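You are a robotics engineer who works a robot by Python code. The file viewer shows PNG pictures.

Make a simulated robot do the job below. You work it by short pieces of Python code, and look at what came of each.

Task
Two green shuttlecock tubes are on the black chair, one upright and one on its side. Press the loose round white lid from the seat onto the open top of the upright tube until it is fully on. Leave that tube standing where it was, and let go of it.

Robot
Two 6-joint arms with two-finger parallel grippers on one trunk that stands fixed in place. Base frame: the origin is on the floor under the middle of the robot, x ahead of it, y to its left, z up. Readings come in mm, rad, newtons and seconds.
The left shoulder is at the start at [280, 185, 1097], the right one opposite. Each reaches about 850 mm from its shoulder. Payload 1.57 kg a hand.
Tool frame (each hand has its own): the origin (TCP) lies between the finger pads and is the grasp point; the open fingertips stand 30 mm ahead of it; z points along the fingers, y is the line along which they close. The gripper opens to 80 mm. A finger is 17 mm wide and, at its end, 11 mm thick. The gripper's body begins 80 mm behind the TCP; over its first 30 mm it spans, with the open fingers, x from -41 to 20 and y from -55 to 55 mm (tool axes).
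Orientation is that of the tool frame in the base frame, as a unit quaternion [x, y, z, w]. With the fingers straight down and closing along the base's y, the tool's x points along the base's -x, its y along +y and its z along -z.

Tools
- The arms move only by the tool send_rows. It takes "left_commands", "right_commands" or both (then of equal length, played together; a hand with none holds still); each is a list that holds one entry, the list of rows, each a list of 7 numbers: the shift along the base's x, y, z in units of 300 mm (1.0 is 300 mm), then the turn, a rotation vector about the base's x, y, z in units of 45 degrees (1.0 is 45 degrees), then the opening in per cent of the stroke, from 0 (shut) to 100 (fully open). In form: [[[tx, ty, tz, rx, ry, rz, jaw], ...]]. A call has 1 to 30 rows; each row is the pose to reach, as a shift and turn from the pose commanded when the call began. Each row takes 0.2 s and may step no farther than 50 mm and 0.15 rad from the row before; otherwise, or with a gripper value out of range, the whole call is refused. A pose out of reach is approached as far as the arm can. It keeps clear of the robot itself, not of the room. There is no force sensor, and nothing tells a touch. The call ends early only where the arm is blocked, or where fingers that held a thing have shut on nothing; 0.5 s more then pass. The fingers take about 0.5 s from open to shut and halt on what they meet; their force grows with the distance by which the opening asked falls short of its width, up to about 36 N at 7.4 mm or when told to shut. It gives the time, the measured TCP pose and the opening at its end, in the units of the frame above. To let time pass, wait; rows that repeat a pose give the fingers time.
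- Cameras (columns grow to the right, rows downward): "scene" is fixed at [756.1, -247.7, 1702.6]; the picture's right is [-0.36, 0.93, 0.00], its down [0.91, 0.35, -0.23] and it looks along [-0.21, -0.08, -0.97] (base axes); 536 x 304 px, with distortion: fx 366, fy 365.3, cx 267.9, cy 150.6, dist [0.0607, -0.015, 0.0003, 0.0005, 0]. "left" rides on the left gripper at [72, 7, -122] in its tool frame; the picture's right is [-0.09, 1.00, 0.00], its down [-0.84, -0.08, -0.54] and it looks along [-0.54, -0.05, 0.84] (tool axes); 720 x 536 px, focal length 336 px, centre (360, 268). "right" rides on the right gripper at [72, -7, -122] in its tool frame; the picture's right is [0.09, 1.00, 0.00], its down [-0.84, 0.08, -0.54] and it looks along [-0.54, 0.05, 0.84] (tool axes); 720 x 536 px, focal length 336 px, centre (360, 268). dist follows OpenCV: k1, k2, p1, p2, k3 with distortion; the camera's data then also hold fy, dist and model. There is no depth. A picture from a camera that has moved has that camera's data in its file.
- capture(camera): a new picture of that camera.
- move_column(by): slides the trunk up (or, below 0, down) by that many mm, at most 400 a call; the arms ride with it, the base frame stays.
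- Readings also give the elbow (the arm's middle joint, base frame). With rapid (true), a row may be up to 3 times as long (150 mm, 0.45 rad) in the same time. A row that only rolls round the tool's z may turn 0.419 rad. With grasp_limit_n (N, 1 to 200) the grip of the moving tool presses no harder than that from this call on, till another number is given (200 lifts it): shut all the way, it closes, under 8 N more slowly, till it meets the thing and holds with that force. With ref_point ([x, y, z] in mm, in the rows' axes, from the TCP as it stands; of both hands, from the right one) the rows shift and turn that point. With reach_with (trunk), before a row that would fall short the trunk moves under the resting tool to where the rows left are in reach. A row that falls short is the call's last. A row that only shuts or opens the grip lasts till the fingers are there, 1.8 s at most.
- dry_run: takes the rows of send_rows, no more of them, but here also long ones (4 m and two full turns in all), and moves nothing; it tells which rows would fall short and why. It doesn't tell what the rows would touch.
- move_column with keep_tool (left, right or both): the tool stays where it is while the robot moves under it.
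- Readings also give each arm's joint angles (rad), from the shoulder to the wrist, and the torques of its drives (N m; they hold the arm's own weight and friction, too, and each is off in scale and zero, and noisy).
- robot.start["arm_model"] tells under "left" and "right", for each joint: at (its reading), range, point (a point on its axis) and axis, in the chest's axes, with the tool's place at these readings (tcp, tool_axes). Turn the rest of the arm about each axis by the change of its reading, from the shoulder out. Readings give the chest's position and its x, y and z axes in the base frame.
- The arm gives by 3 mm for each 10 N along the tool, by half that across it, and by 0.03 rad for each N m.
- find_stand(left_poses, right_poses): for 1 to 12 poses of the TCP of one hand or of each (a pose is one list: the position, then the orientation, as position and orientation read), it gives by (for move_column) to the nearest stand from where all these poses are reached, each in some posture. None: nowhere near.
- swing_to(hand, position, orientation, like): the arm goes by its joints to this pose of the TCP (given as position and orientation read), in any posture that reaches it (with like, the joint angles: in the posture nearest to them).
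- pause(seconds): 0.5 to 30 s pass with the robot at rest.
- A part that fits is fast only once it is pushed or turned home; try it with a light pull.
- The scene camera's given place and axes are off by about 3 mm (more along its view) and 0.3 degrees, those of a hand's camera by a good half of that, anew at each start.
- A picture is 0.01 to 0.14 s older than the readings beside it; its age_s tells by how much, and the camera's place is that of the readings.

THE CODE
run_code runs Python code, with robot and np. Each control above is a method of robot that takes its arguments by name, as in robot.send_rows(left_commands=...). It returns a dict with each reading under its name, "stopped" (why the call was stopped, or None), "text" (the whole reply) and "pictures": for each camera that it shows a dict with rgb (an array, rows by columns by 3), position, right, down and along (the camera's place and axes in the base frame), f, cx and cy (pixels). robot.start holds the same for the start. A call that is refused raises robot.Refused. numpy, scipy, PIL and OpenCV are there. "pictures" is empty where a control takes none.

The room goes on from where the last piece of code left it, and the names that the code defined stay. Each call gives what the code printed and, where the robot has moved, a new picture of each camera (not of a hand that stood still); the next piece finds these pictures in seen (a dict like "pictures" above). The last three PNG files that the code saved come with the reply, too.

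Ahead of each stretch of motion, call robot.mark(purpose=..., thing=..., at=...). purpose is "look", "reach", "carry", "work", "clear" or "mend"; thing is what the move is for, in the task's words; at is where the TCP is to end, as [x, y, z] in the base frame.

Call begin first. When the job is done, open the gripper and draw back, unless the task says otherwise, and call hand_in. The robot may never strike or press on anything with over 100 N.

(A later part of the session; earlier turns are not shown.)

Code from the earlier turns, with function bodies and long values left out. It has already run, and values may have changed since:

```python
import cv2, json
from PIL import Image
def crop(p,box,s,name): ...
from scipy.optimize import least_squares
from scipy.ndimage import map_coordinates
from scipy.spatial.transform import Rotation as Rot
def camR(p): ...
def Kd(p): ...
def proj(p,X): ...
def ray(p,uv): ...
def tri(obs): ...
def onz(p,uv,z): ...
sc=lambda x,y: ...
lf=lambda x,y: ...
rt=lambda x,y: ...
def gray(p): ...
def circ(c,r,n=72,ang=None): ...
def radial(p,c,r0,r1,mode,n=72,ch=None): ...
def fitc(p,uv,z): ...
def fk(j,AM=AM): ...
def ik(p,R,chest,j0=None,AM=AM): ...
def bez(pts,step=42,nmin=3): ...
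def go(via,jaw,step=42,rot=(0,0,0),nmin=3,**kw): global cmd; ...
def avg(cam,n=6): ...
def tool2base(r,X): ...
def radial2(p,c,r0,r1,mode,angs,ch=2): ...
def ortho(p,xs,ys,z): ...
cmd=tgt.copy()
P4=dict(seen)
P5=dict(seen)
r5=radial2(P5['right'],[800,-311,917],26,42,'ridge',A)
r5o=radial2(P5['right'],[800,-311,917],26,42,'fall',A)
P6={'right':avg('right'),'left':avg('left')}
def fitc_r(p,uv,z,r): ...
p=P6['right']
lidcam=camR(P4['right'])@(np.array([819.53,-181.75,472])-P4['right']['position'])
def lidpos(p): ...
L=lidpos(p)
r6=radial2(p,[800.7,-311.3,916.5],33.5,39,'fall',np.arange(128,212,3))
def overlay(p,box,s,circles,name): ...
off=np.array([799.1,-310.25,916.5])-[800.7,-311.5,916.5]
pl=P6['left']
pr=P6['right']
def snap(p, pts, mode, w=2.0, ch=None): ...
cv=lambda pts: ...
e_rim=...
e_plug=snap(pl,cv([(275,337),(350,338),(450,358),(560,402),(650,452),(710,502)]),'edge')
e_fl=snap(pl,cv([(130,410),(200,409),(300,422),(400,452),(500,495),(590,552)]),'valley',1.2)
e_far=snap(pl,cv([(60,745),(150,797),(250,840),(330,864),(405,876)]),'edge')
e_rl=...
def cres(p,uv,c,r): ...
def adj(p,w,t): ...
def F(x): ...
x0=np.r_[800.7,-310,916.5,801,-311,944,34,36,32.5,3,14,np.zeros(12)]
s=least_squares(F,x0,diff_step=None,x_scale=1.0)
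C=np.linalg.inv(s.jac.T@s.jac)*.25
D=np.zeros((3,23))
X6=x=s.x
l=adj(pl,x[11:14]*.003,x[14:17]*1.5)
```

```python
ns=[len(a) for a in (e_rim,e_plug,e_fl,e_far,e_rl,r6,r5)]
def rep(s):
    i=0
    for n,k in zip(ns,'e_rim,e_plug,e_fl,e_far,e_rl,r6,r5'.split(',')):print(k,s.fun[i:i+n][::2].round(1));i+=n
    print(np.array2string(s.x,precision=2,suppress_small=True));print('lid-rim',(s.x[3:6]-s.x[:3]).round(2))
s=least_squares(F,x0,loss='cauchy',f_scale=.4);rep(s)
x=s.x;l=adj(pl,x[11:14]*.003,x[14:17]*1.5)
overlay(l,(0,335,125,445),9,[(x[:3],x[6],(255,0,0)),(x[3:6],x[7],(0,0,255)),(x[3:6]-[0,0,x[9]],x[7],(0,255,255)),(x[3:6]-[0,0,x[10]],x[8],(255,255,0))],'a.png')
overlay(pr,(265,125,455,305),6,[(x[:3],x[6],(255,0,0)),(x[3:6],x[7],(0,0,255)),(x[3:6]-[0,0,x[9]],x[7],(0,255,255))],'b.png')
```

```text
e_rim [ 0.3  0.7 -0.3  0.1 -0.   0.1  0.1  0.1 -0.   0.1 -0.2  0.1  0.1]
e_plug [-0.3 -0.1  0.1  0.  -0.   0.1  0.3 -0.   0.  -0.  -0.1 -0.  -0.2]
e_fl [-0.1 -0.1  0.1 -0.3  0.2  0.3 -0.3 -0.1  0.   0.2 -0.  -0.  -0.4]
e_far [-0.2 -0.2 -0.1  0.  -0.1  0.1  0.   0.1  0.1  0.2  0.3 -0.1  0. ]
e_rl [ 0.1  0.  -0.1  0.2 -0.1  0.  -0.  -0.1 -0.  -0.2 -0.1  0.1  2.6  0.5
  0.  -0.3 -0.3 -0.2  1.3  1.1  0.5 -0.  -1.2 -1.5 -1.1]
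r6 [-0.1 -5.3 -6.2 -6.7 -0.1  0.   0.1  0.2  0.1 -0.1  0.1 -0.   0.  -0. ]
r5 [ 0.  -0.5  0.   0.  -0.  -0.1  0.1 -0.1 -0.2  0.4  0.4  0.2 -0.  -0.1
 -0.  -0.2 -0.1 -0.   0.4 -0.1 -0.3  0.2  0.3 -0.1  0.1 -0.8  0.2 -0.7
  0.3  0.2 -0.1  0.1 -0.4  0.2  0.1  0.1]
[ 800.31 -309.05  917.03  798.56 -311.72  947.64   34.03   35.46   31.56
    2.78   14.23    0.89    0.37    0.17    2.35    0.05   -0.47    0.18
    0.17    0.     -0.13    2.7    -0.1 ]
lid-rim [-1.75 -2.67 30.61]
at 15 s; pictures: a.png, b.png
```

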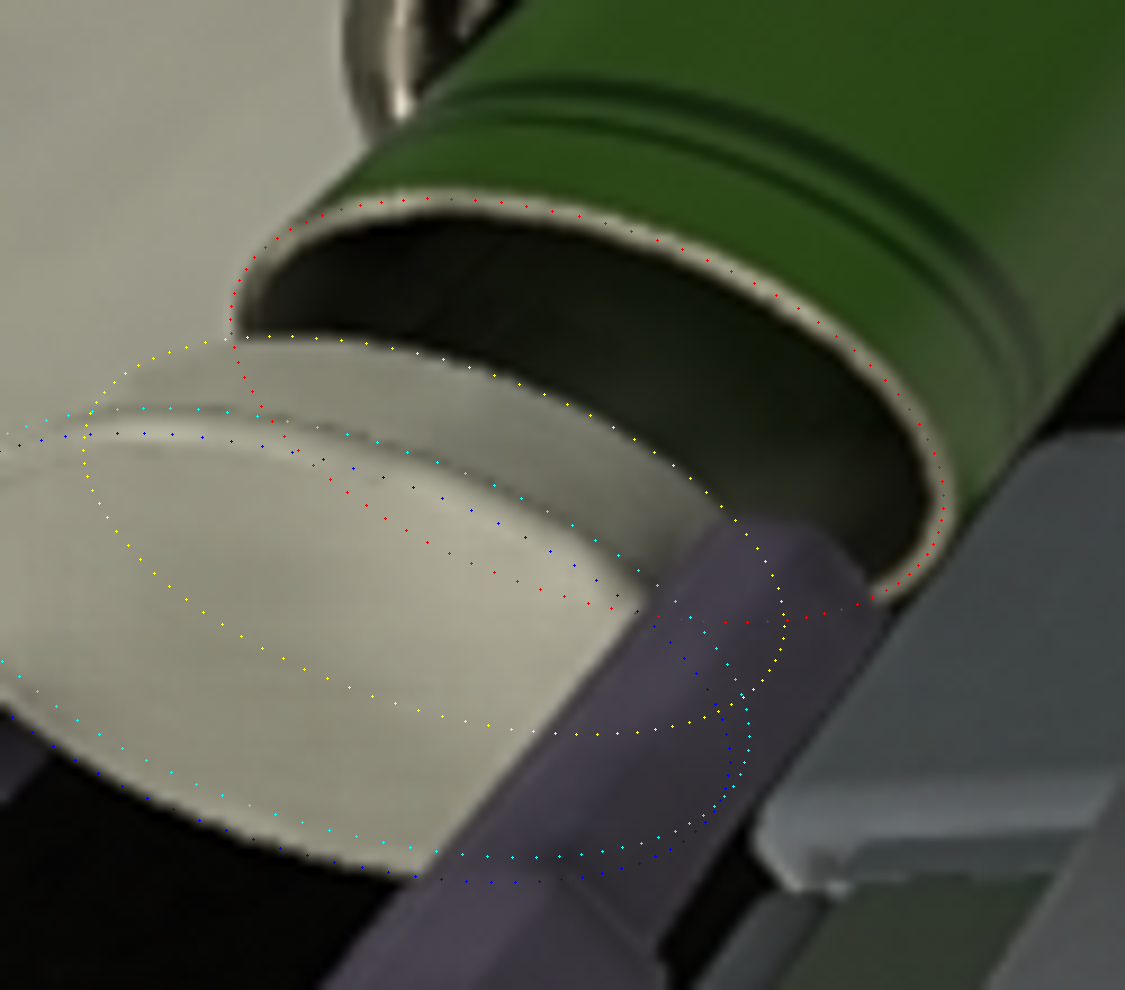

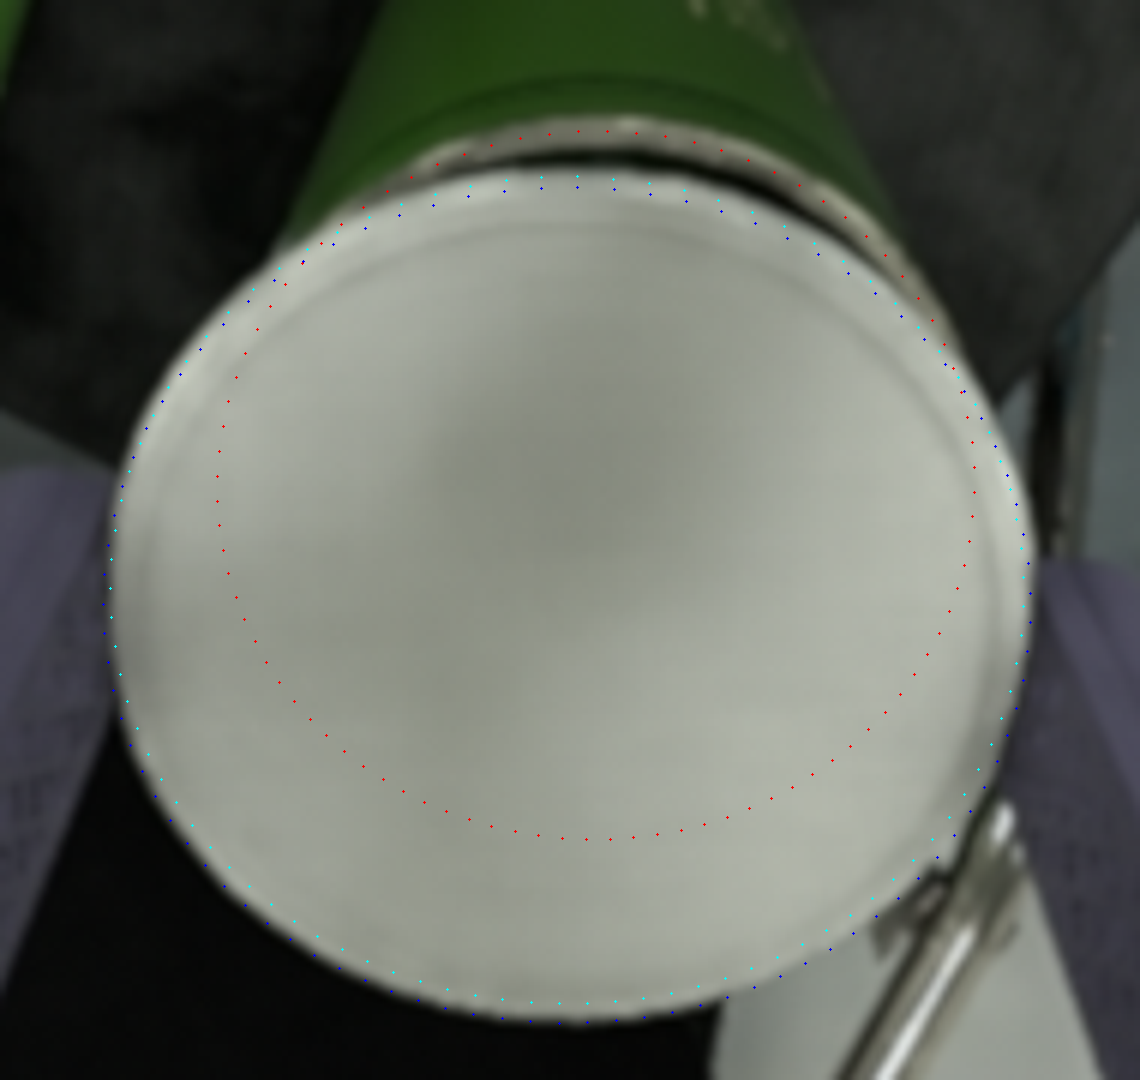

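```python
X6=s.x.copy();LCAM=l
robot.mark(purpose="carry",thing="loose round white lid",at=(cmd+[1.6,2.3,-12.5]).tolist())
R7=go([cmd+[1.6,2.3,-12.5]],0)
P7={'right':avg('right'),'left':avg('left')}
print({k:v for k,v in P7['right'].items() if k!='rgb'})
x=X6;lid=x[3:6]+[1.6,2.3,-12.5]
l=dict(LCAM,rgb=P7['left']['rgb'])
overlay(l,(0,335,125,445),9,[(x[:3],x[6],(255,0,0)),(lid,x[7],(0,0,255)),(lid-[0,0,x[9]],x[7],(0,255,255)),(lid-[0,0,x[10]],x[8],(255,255,0))],'a.png')
crop(P7['right'],(265,125,455,305),6,'b.png')
```

```text
None 16.6 cmd [ 801.1 -309.2  953.5] 
right_position [800.8, -309.0, 953.4] 
right_orientation [0.0, 1.0, 0.0, -0.001] 
right_opening 70.0 
right_joint angles [0.234, 0.714, 0.0, 0.962, 0.0, 1.468, -0.232] 
right_joint torques [0.18, -15.9, 0.04, -4.04, 0.02, -0.03, -0.04] 
right_elbow [515.2, -243.1, 1170.6] 
right joints allow a turn about the tool's z of [3.142, -2.618] 
chest position [278.7, -0.4, 947.7]
{'position': array([ 728.8, -315.2, 1073.8]), 'right': array([-9.200e-02,  9.958e-01,  1.000e-04]), 'down': array([0.8375, 0.0773, 0.5409]), 'along': array([ 0.5386,  0.0498, -0.8411]), 'f': 336.2, 'cx': 360.0, 'cy': 268.0, 'age_s': 0.045}
at 17 s; pictures: scene, right, a.png, b.png
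```

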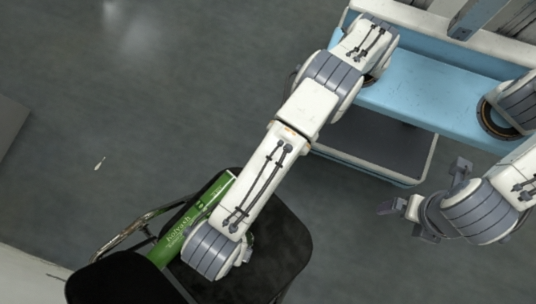

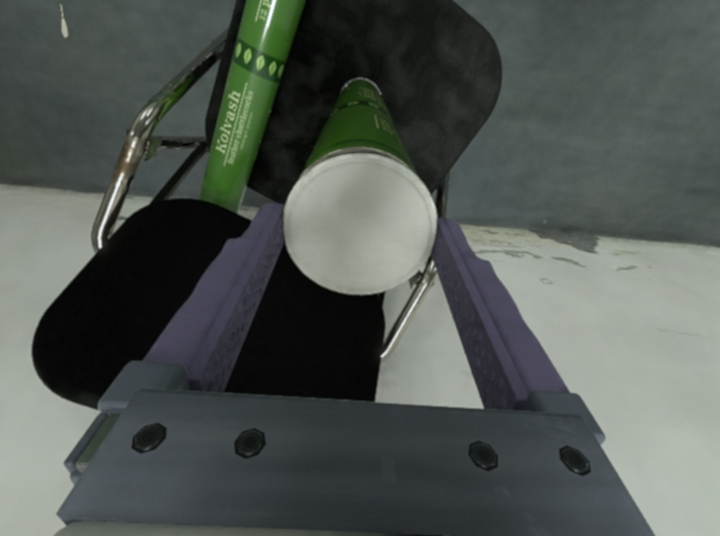

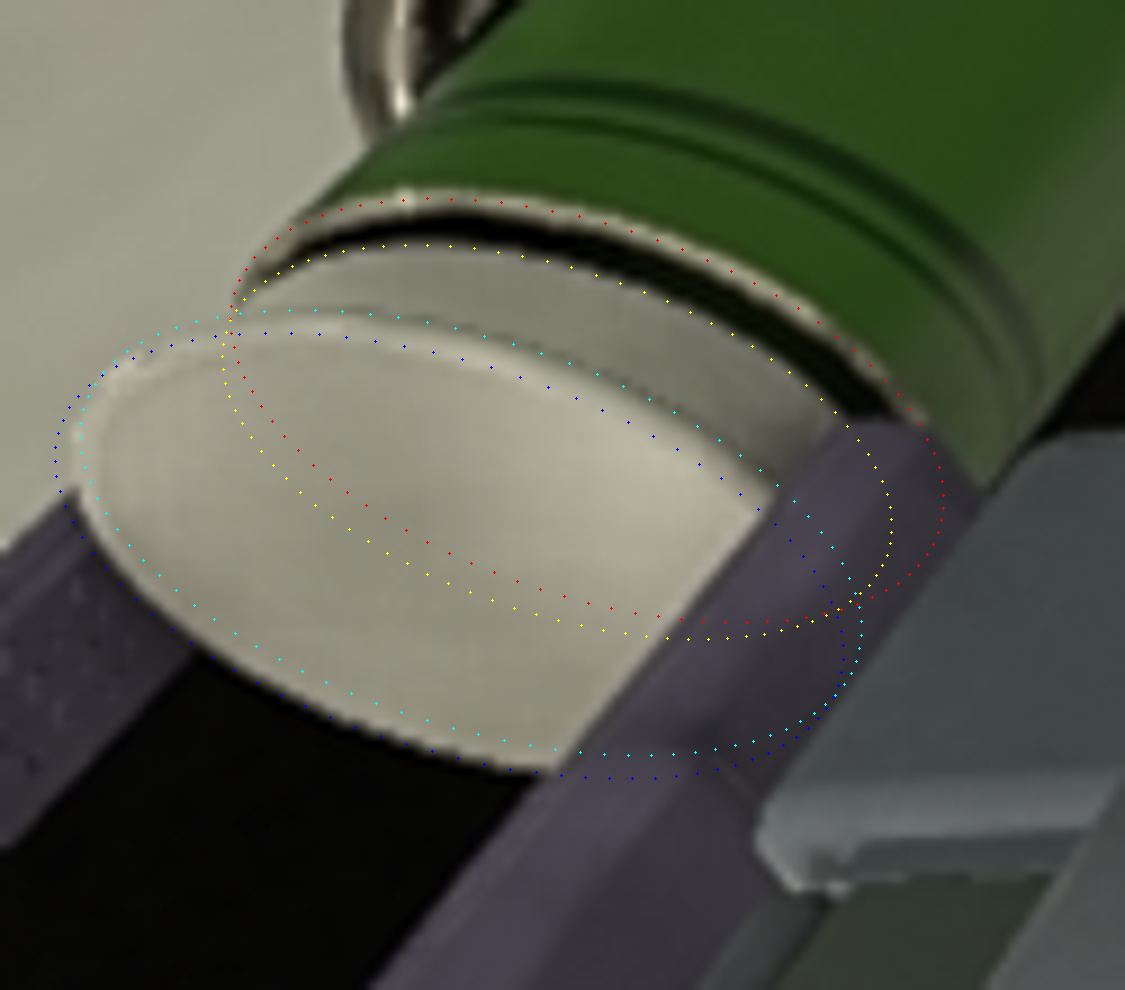

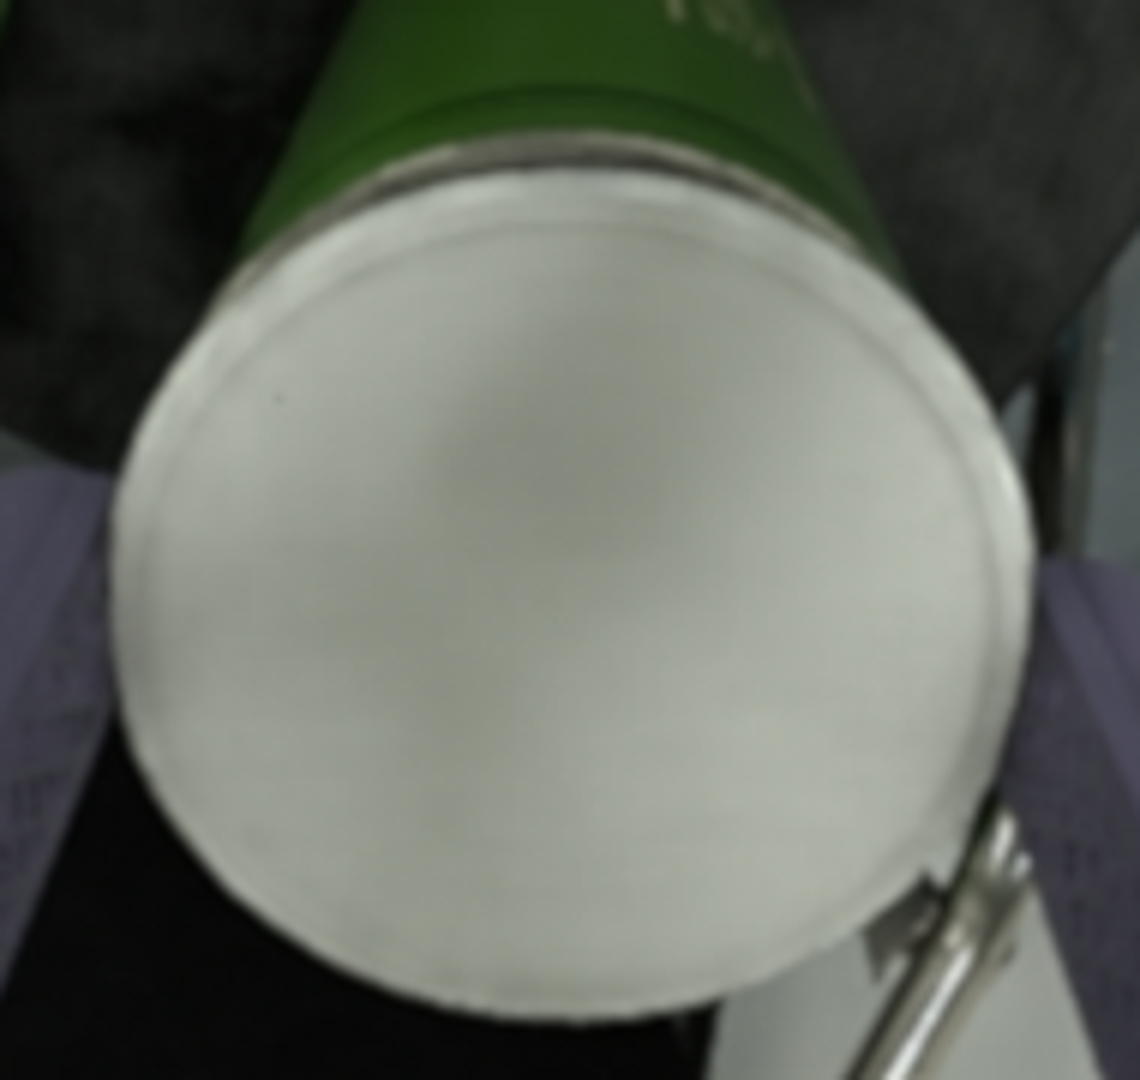

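```python
robot.mark(purpose="work",thing="lid onto the open top of the upright tube",at=(cmd+[-.4,0,-9]).tolist())
R8=go([cmd+[-.4,0,-9]],0,nmin=4)
def look(lid):
    P={'right':avg('right'),'left':avg('left')};x=X6
    print(P['right']['position'])
    l=dict(LCAM,rgb=P['left']['rgb'])
    overlay(l,(0,335,125,445),9,[(x[:3],x[6],(255,0,0)),(lid,x[7],(0,0,255)),(lid-[0,0,x[9]],x[7],(0,255,255))],'a.png')
    crop(P['right'],(265,125,455,305),6,'b.png');return P
P8=look(X6[3:6]+cmd-[799.5,-311.5,966])
```

```text
None 17.6 cmd [ 800.7 -309.2  944.5] 
right_position [801.1, -309.6, 945.2] 
right_orientation [0.0, 1.0, -0.001, 0.0] 
right_opening 70.0 
right_joint angles [0.232, 0.71, 0.0, 0.991, -0.002, 1.438, -0.232] 
right_joint torques [-0.57, -15.2, 0.03, -3.44, 0.03, 0.04, 0.09] 
right_elbow [515.2, -243.1, 1170.6] 
right joints allow a turn about the tool's z of [3.142, -2.618] 
chest position [278.6, -0.4, 947.8]
[ 728.3 -314.8 1066.6]
at 18 s; pictures: scene, right, a.png, b.png
```

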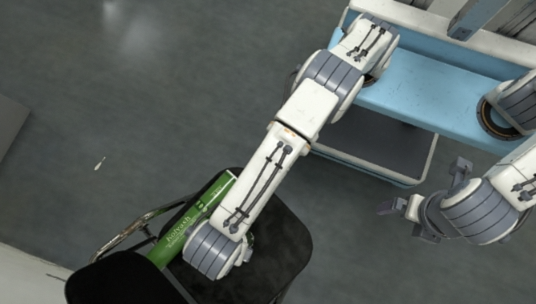

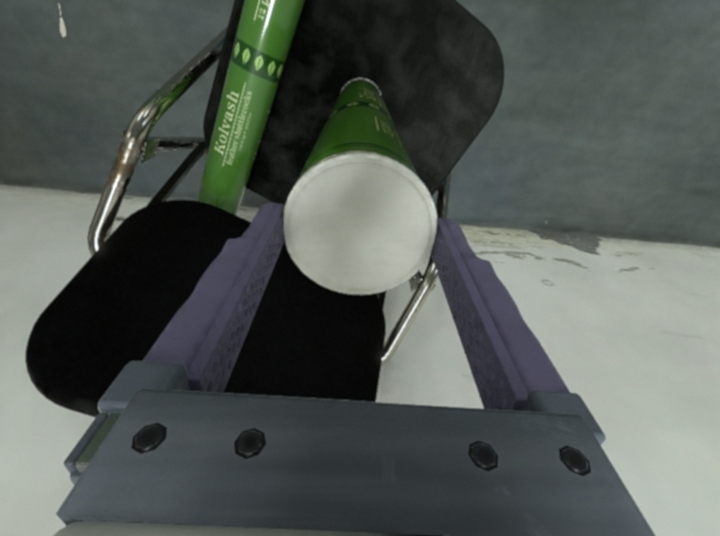

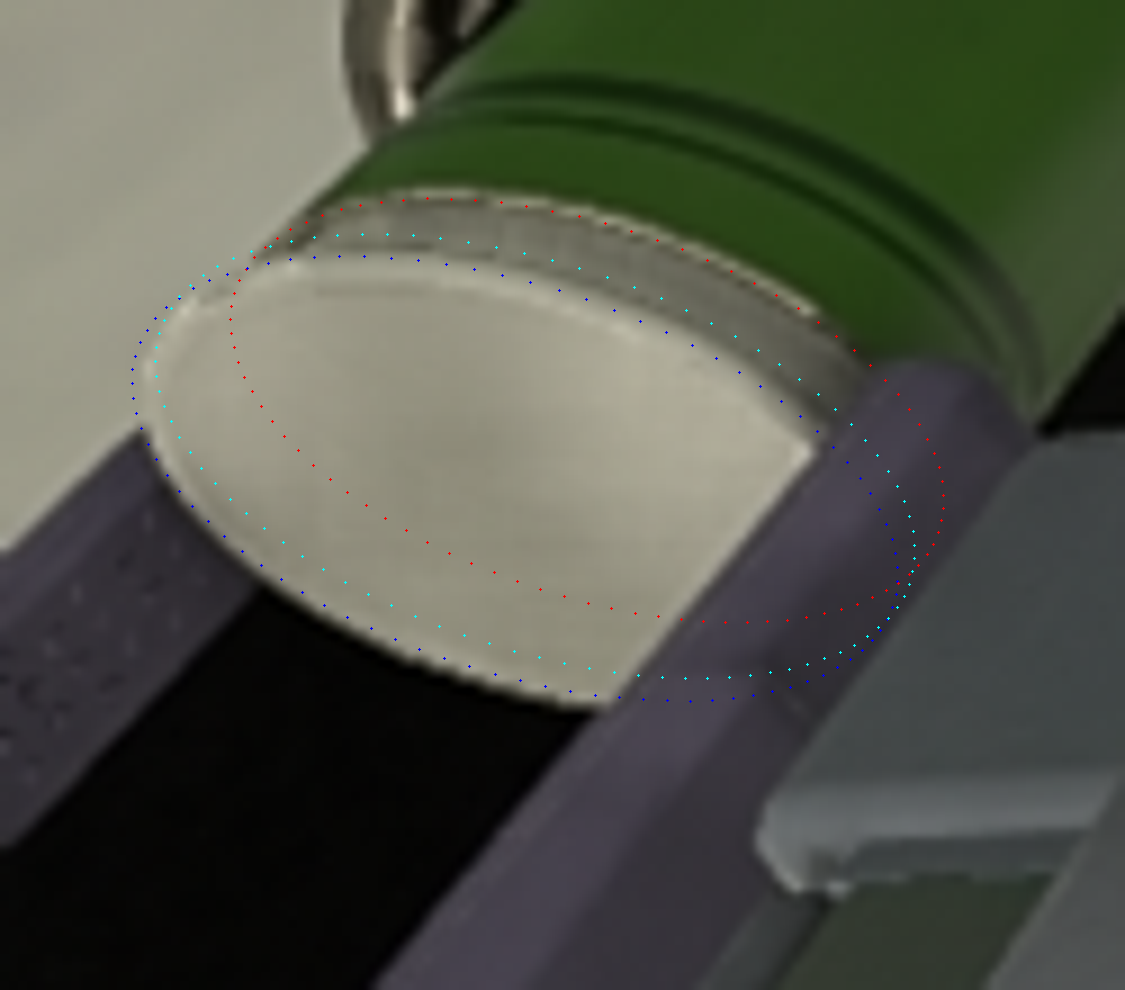

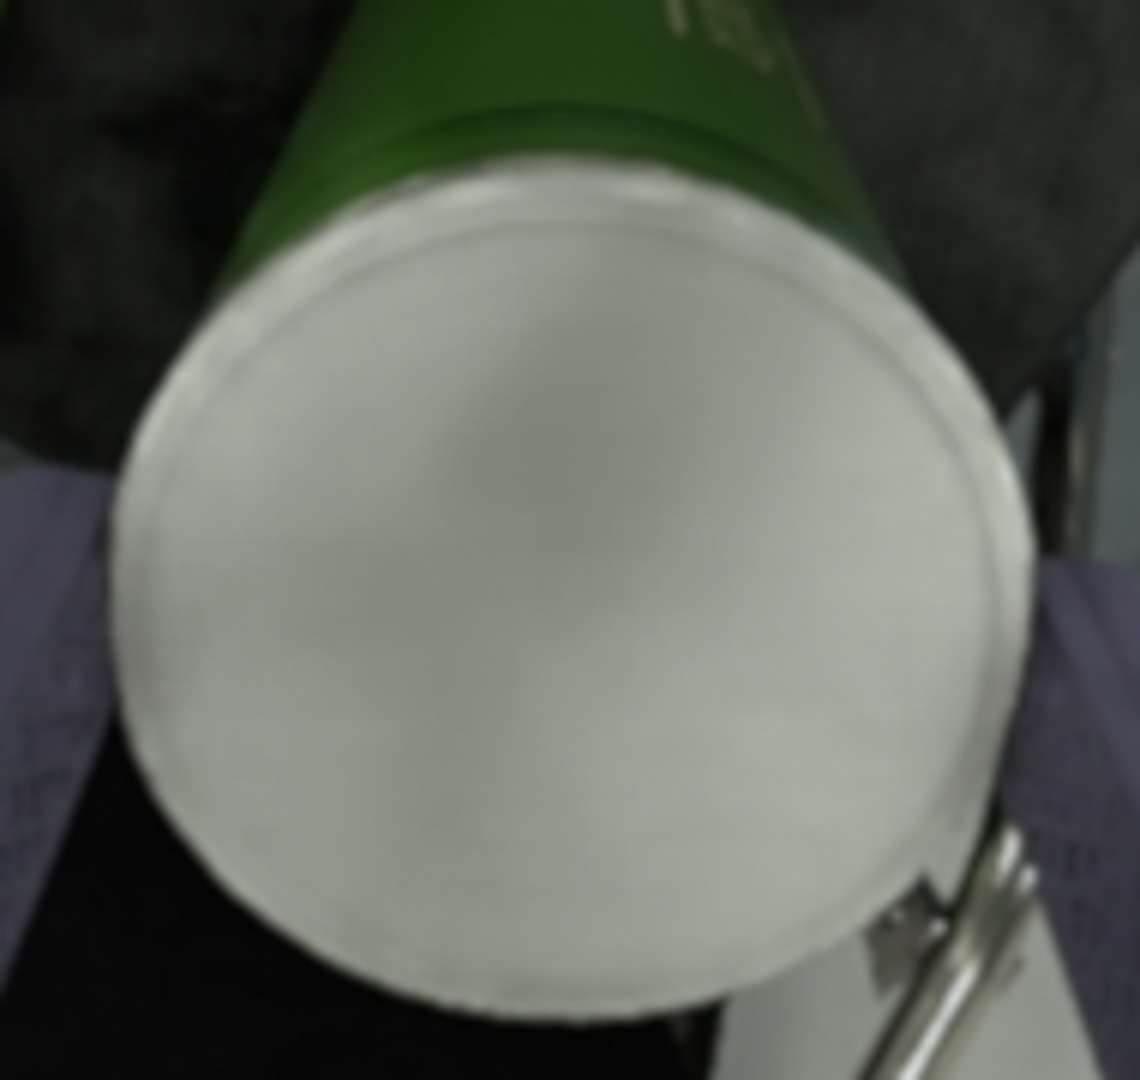

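```python
robot.mark(purpose="work",thing="lid onto the open top of the upright tube",at=(cmd+[0,0,-13]).tolist())
R9=go([cmd+[0,0,-13]],0,nmin=6)
P9=look(X6[:3]+[0,0,X6[9]])
```

```text
None 19.1 cmd [ 800.7 -309.2  931.5] 
right_position [800.8, -307.3, 937.8] 
right_orientation [0.001, 1.0, -0.002, 0.003] 
right_opening 70.0 
right_joint angles [0.232, 0.709, 0.0, 1.019, 0.0, 1.407, -0.232] 
right_joint torques [-0.1, -7.37, 0.0, -0.76, 0.2, 0.09, -0.05] 
right_elbow [514.8, -240.7, 1172.7] 
right joints allow a turn about the tool's z of [3.142, -2.793] 
chest position [278.2, -0.3, 948.0]
[ 728.3 -315.1 1060.3]
at 19 s; pictures: scene, right, a.png, b.png
```

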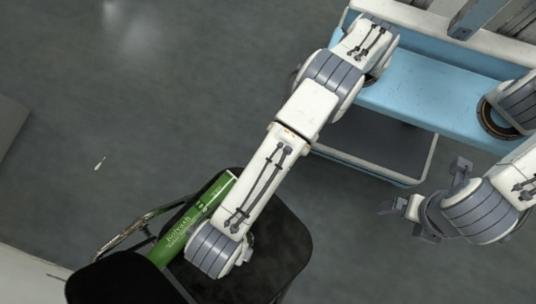

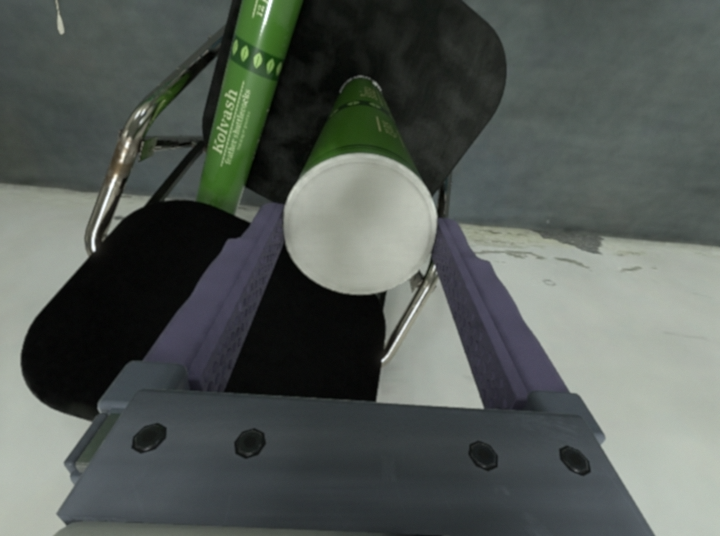

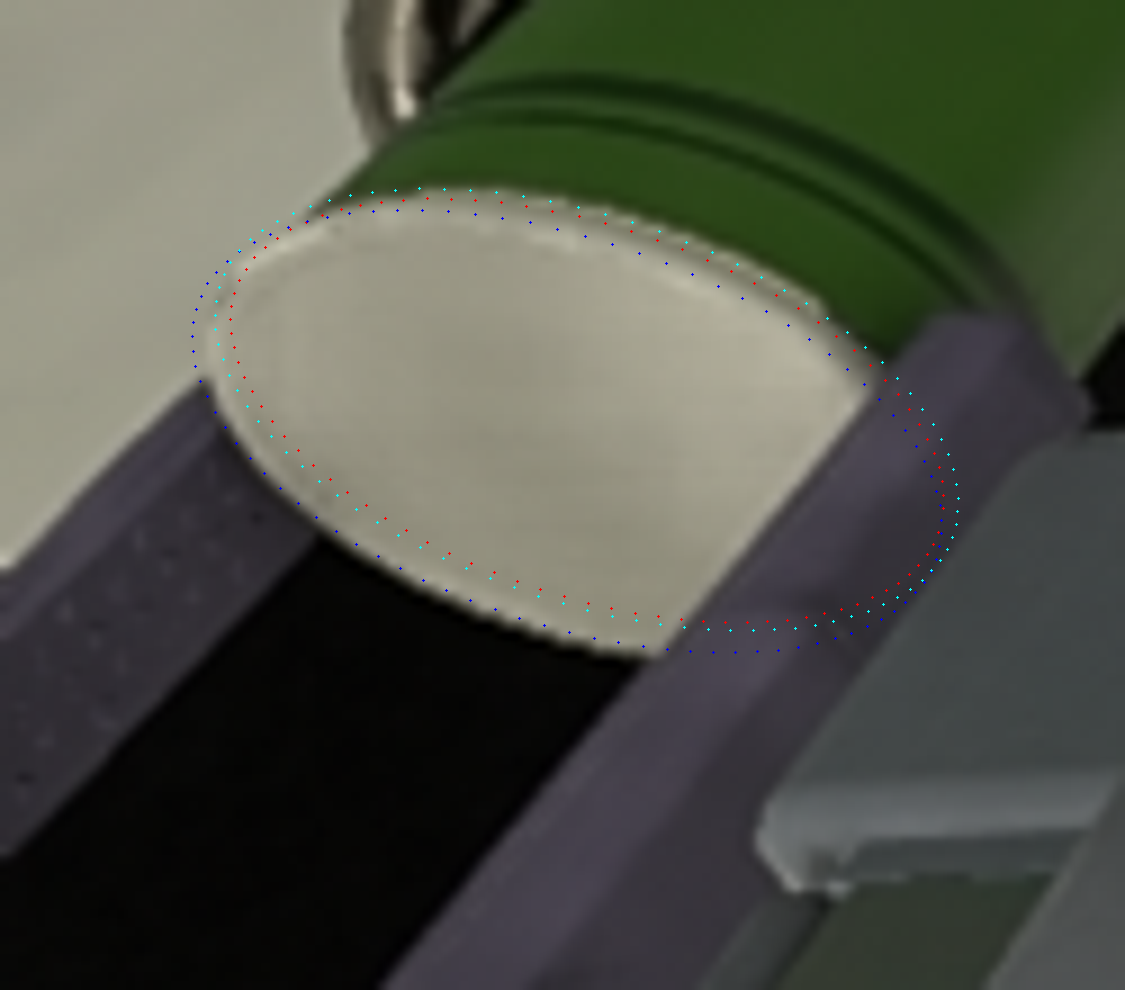

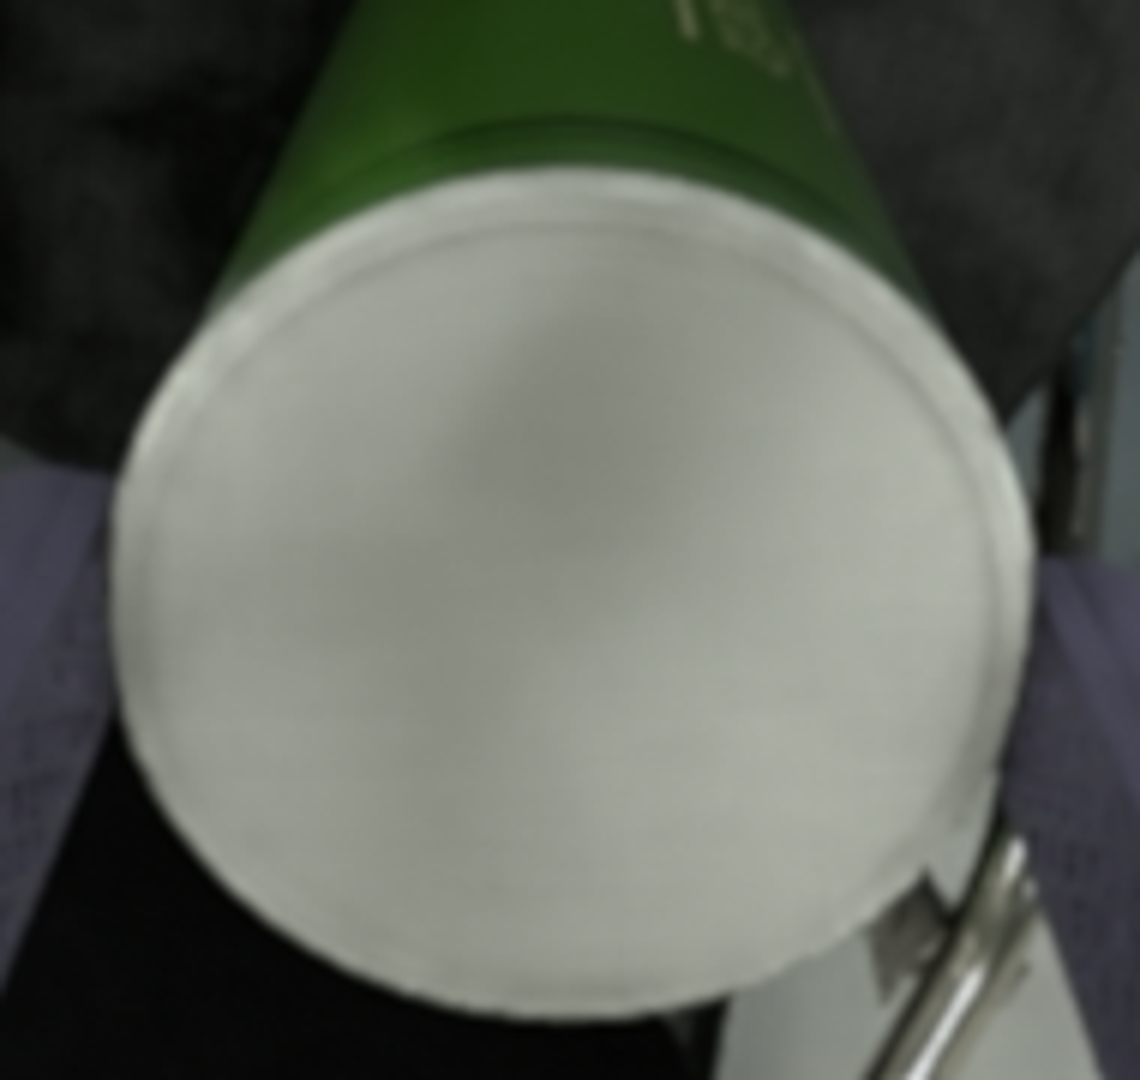

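```python
robot.mark(purpose="work",thing="lid onto the open top of the upright tube",at=[800.7,-309.2,937])
R10=go([cmd+[0,-.3,-5]],0,nmin=3)
P10=look(X6[:3]+[0,0,X6[9]])
def side(Ps,name,box=(15,340,120,415),s=10):
    ims=[np.array(Image.fromarray(p['left']['rgb']).crop(box).resize(((box[2]-box[0])*s,(box[3]-box[1])*s),Image.LANCZOS)) for p in Ps]
    Image.fromarray(np.vstack(ims)).save(name)
side([P9,P10],'c.png')
```

```text
None 20.2 cmd [ 800.7 -309.5  926.5] 
right_position [800.9, -308.8, 934.0] 
right_orientation [0.001, 1.0, -0.002, 0.003] 
right_opening 69.9 
right_joint angles [0.234, 0.709, 0.0, 1.033, 0.0, 1.391, -0.232] 
right_joint torques [-0.52, -6.77, 0.03, -0.39, 0.08, 0.19, 0.05] 
right_elbow [513.8, -239.7, 1174.3] 
right joints allow a turn about the tool's z of [3.142, -2.618] 
chest position [278.2, -0.3, 947.9]
[ 728.5 -315.5 1055.5]
at 20 s; pictures: scene, right, a.png, b.png, c.png
```

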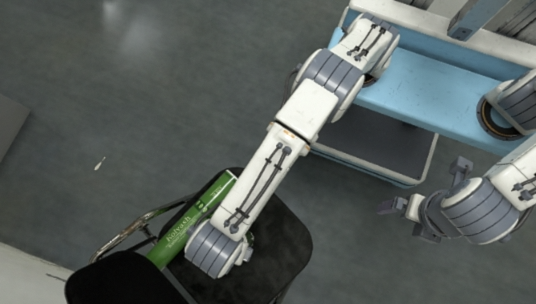

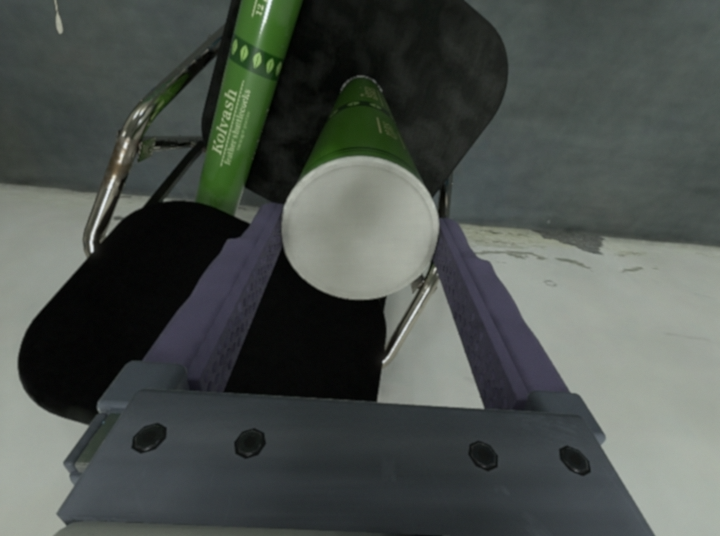

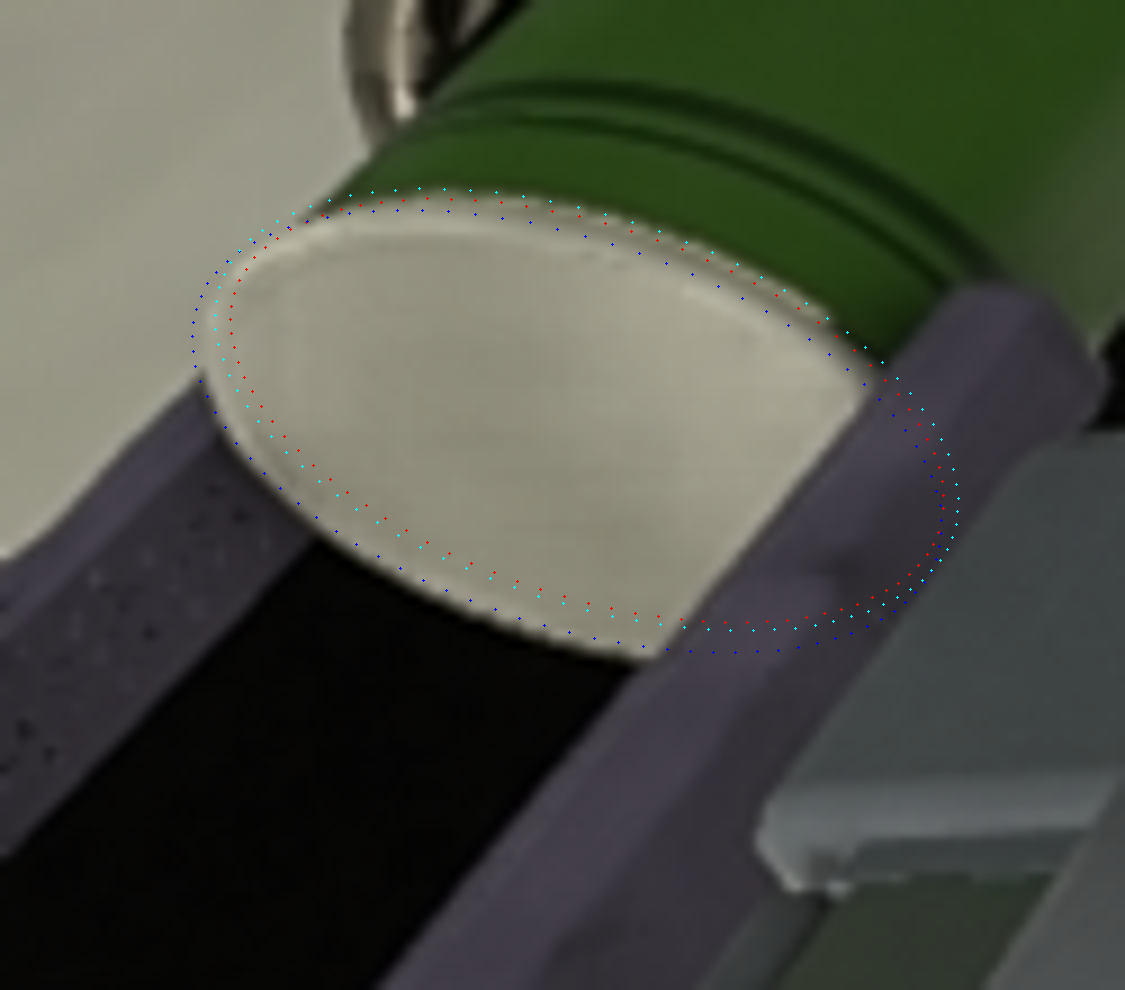

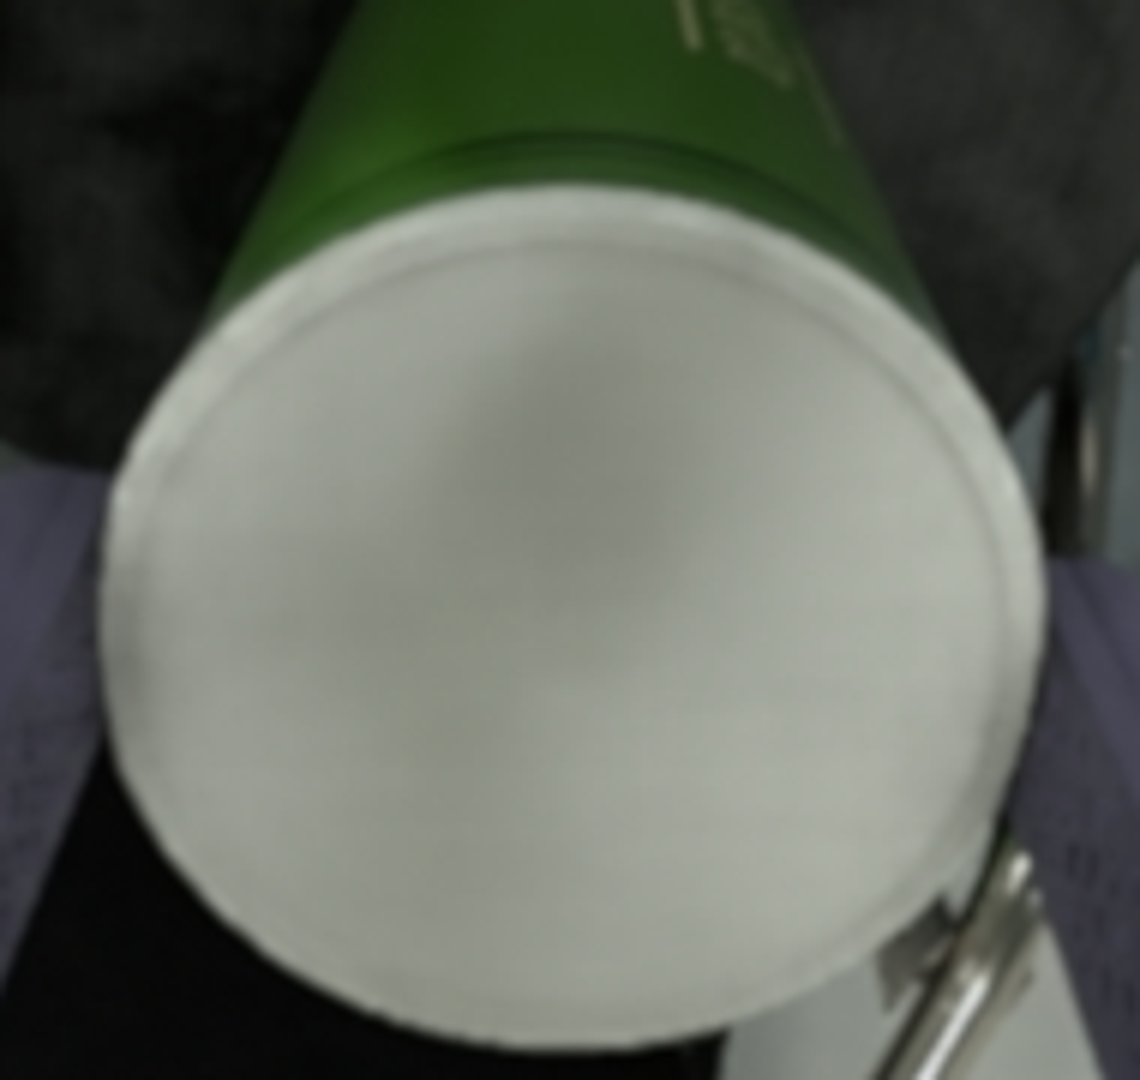

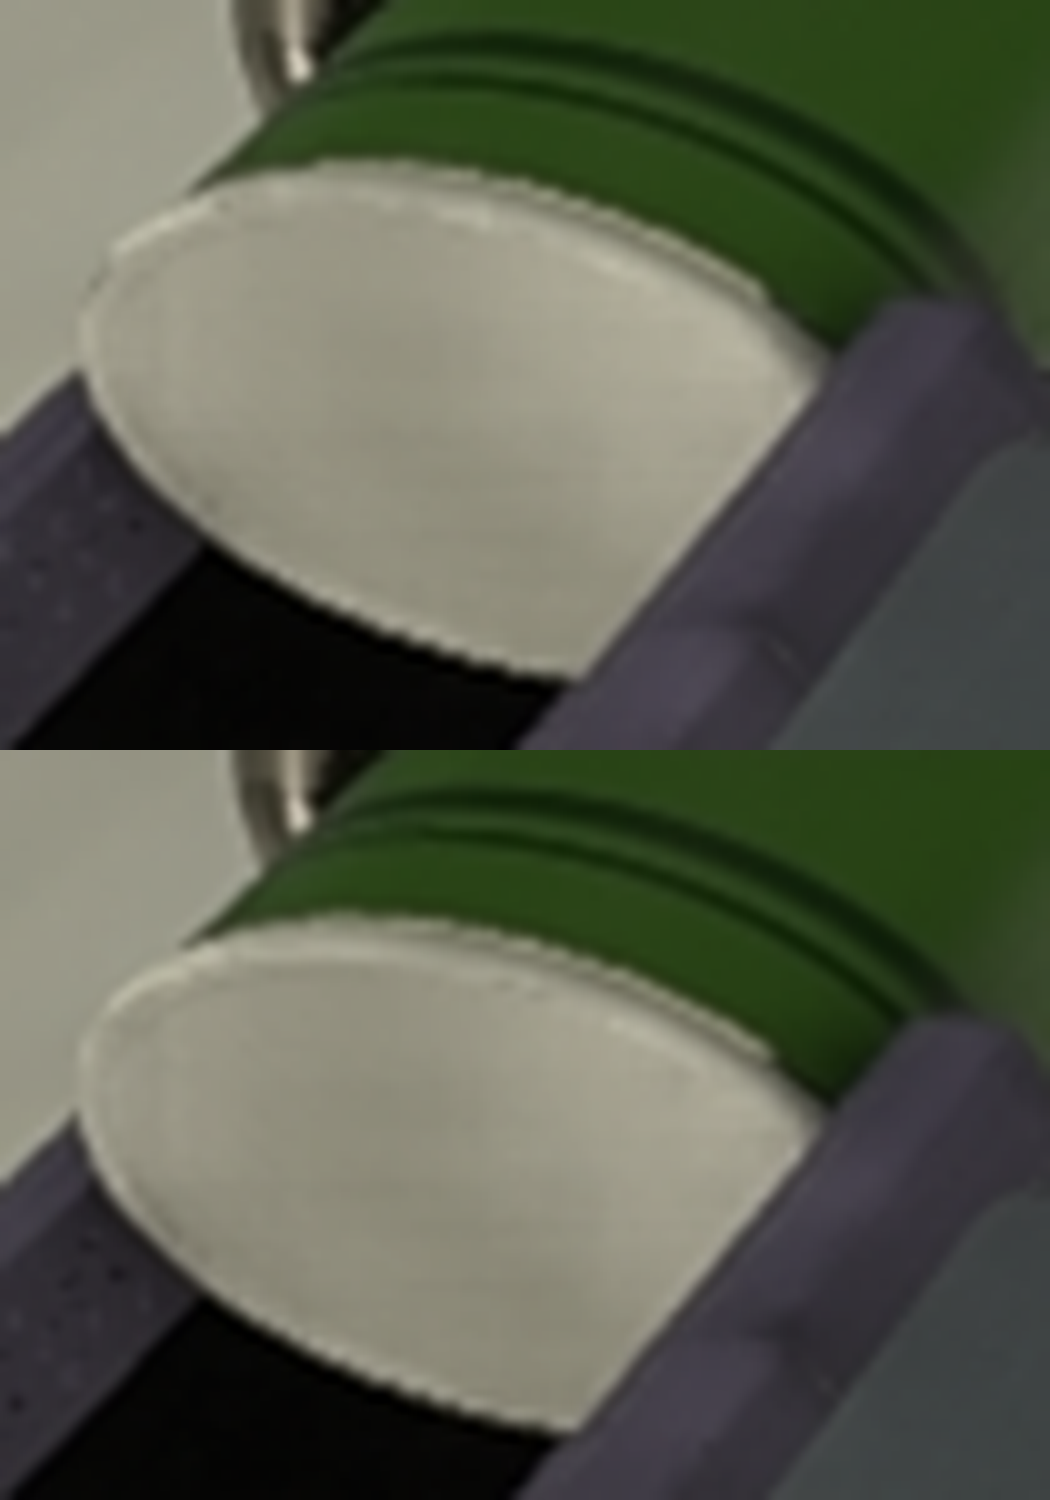

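```python
def seq(pts,**kw):
    global cmd
    rows=[[*map(float,(np.array(p[:3])-cmd)/300),0,0,0,p[3]] for p in pts]
    r=robot.send_rows(right_commands=[rows],**kw);cmd=np.array(pts[-1][:3],float)
    print(r['stopped'],r['time'],'cmd',cmd.round(1),*[f"\n{k} {r[k]}" for k in r if k.startswith('right_')])
    return r
x0_,y0_=800.7,-309.5
robot.mark(purpose="reach",thing="top of the lid, to press it fully on",at=[x0_,y0_,958])
R11=seq([(x0_,y0_,931,0),(x0_,y0_,933,0),(x0_,y0_,933,100),(x0_,y0_,942,100),(x0_,y0_,954,100),(x0_,y0_,959,100)])
P11=look(X6[:3]+[0,0,X6[9]]);side([P10,P11],'c.png')
```

```text
None 22.1 cmd [ 800.7 -309.5  959. ] 
right_position [799.5, -309.4, 958.3] 
right_orientation [0.0, 1.0, -0.001, 0.001] 
right_opening 80.2 
right_joint angles [0.234, 0.71, 0.0, 0.948, -0.002, 1.482, -0.234] 
right_joint torques [-0.24, -15.62, 0.05, -4.45, -0.03, 0.2, 0.01] 
right_elbow [515.5, -240.0, 1174.8]
[ 729.2 -316.2 1080.6]
at 22 s; pictures: scene, right, a.png, b.png, c.png
```

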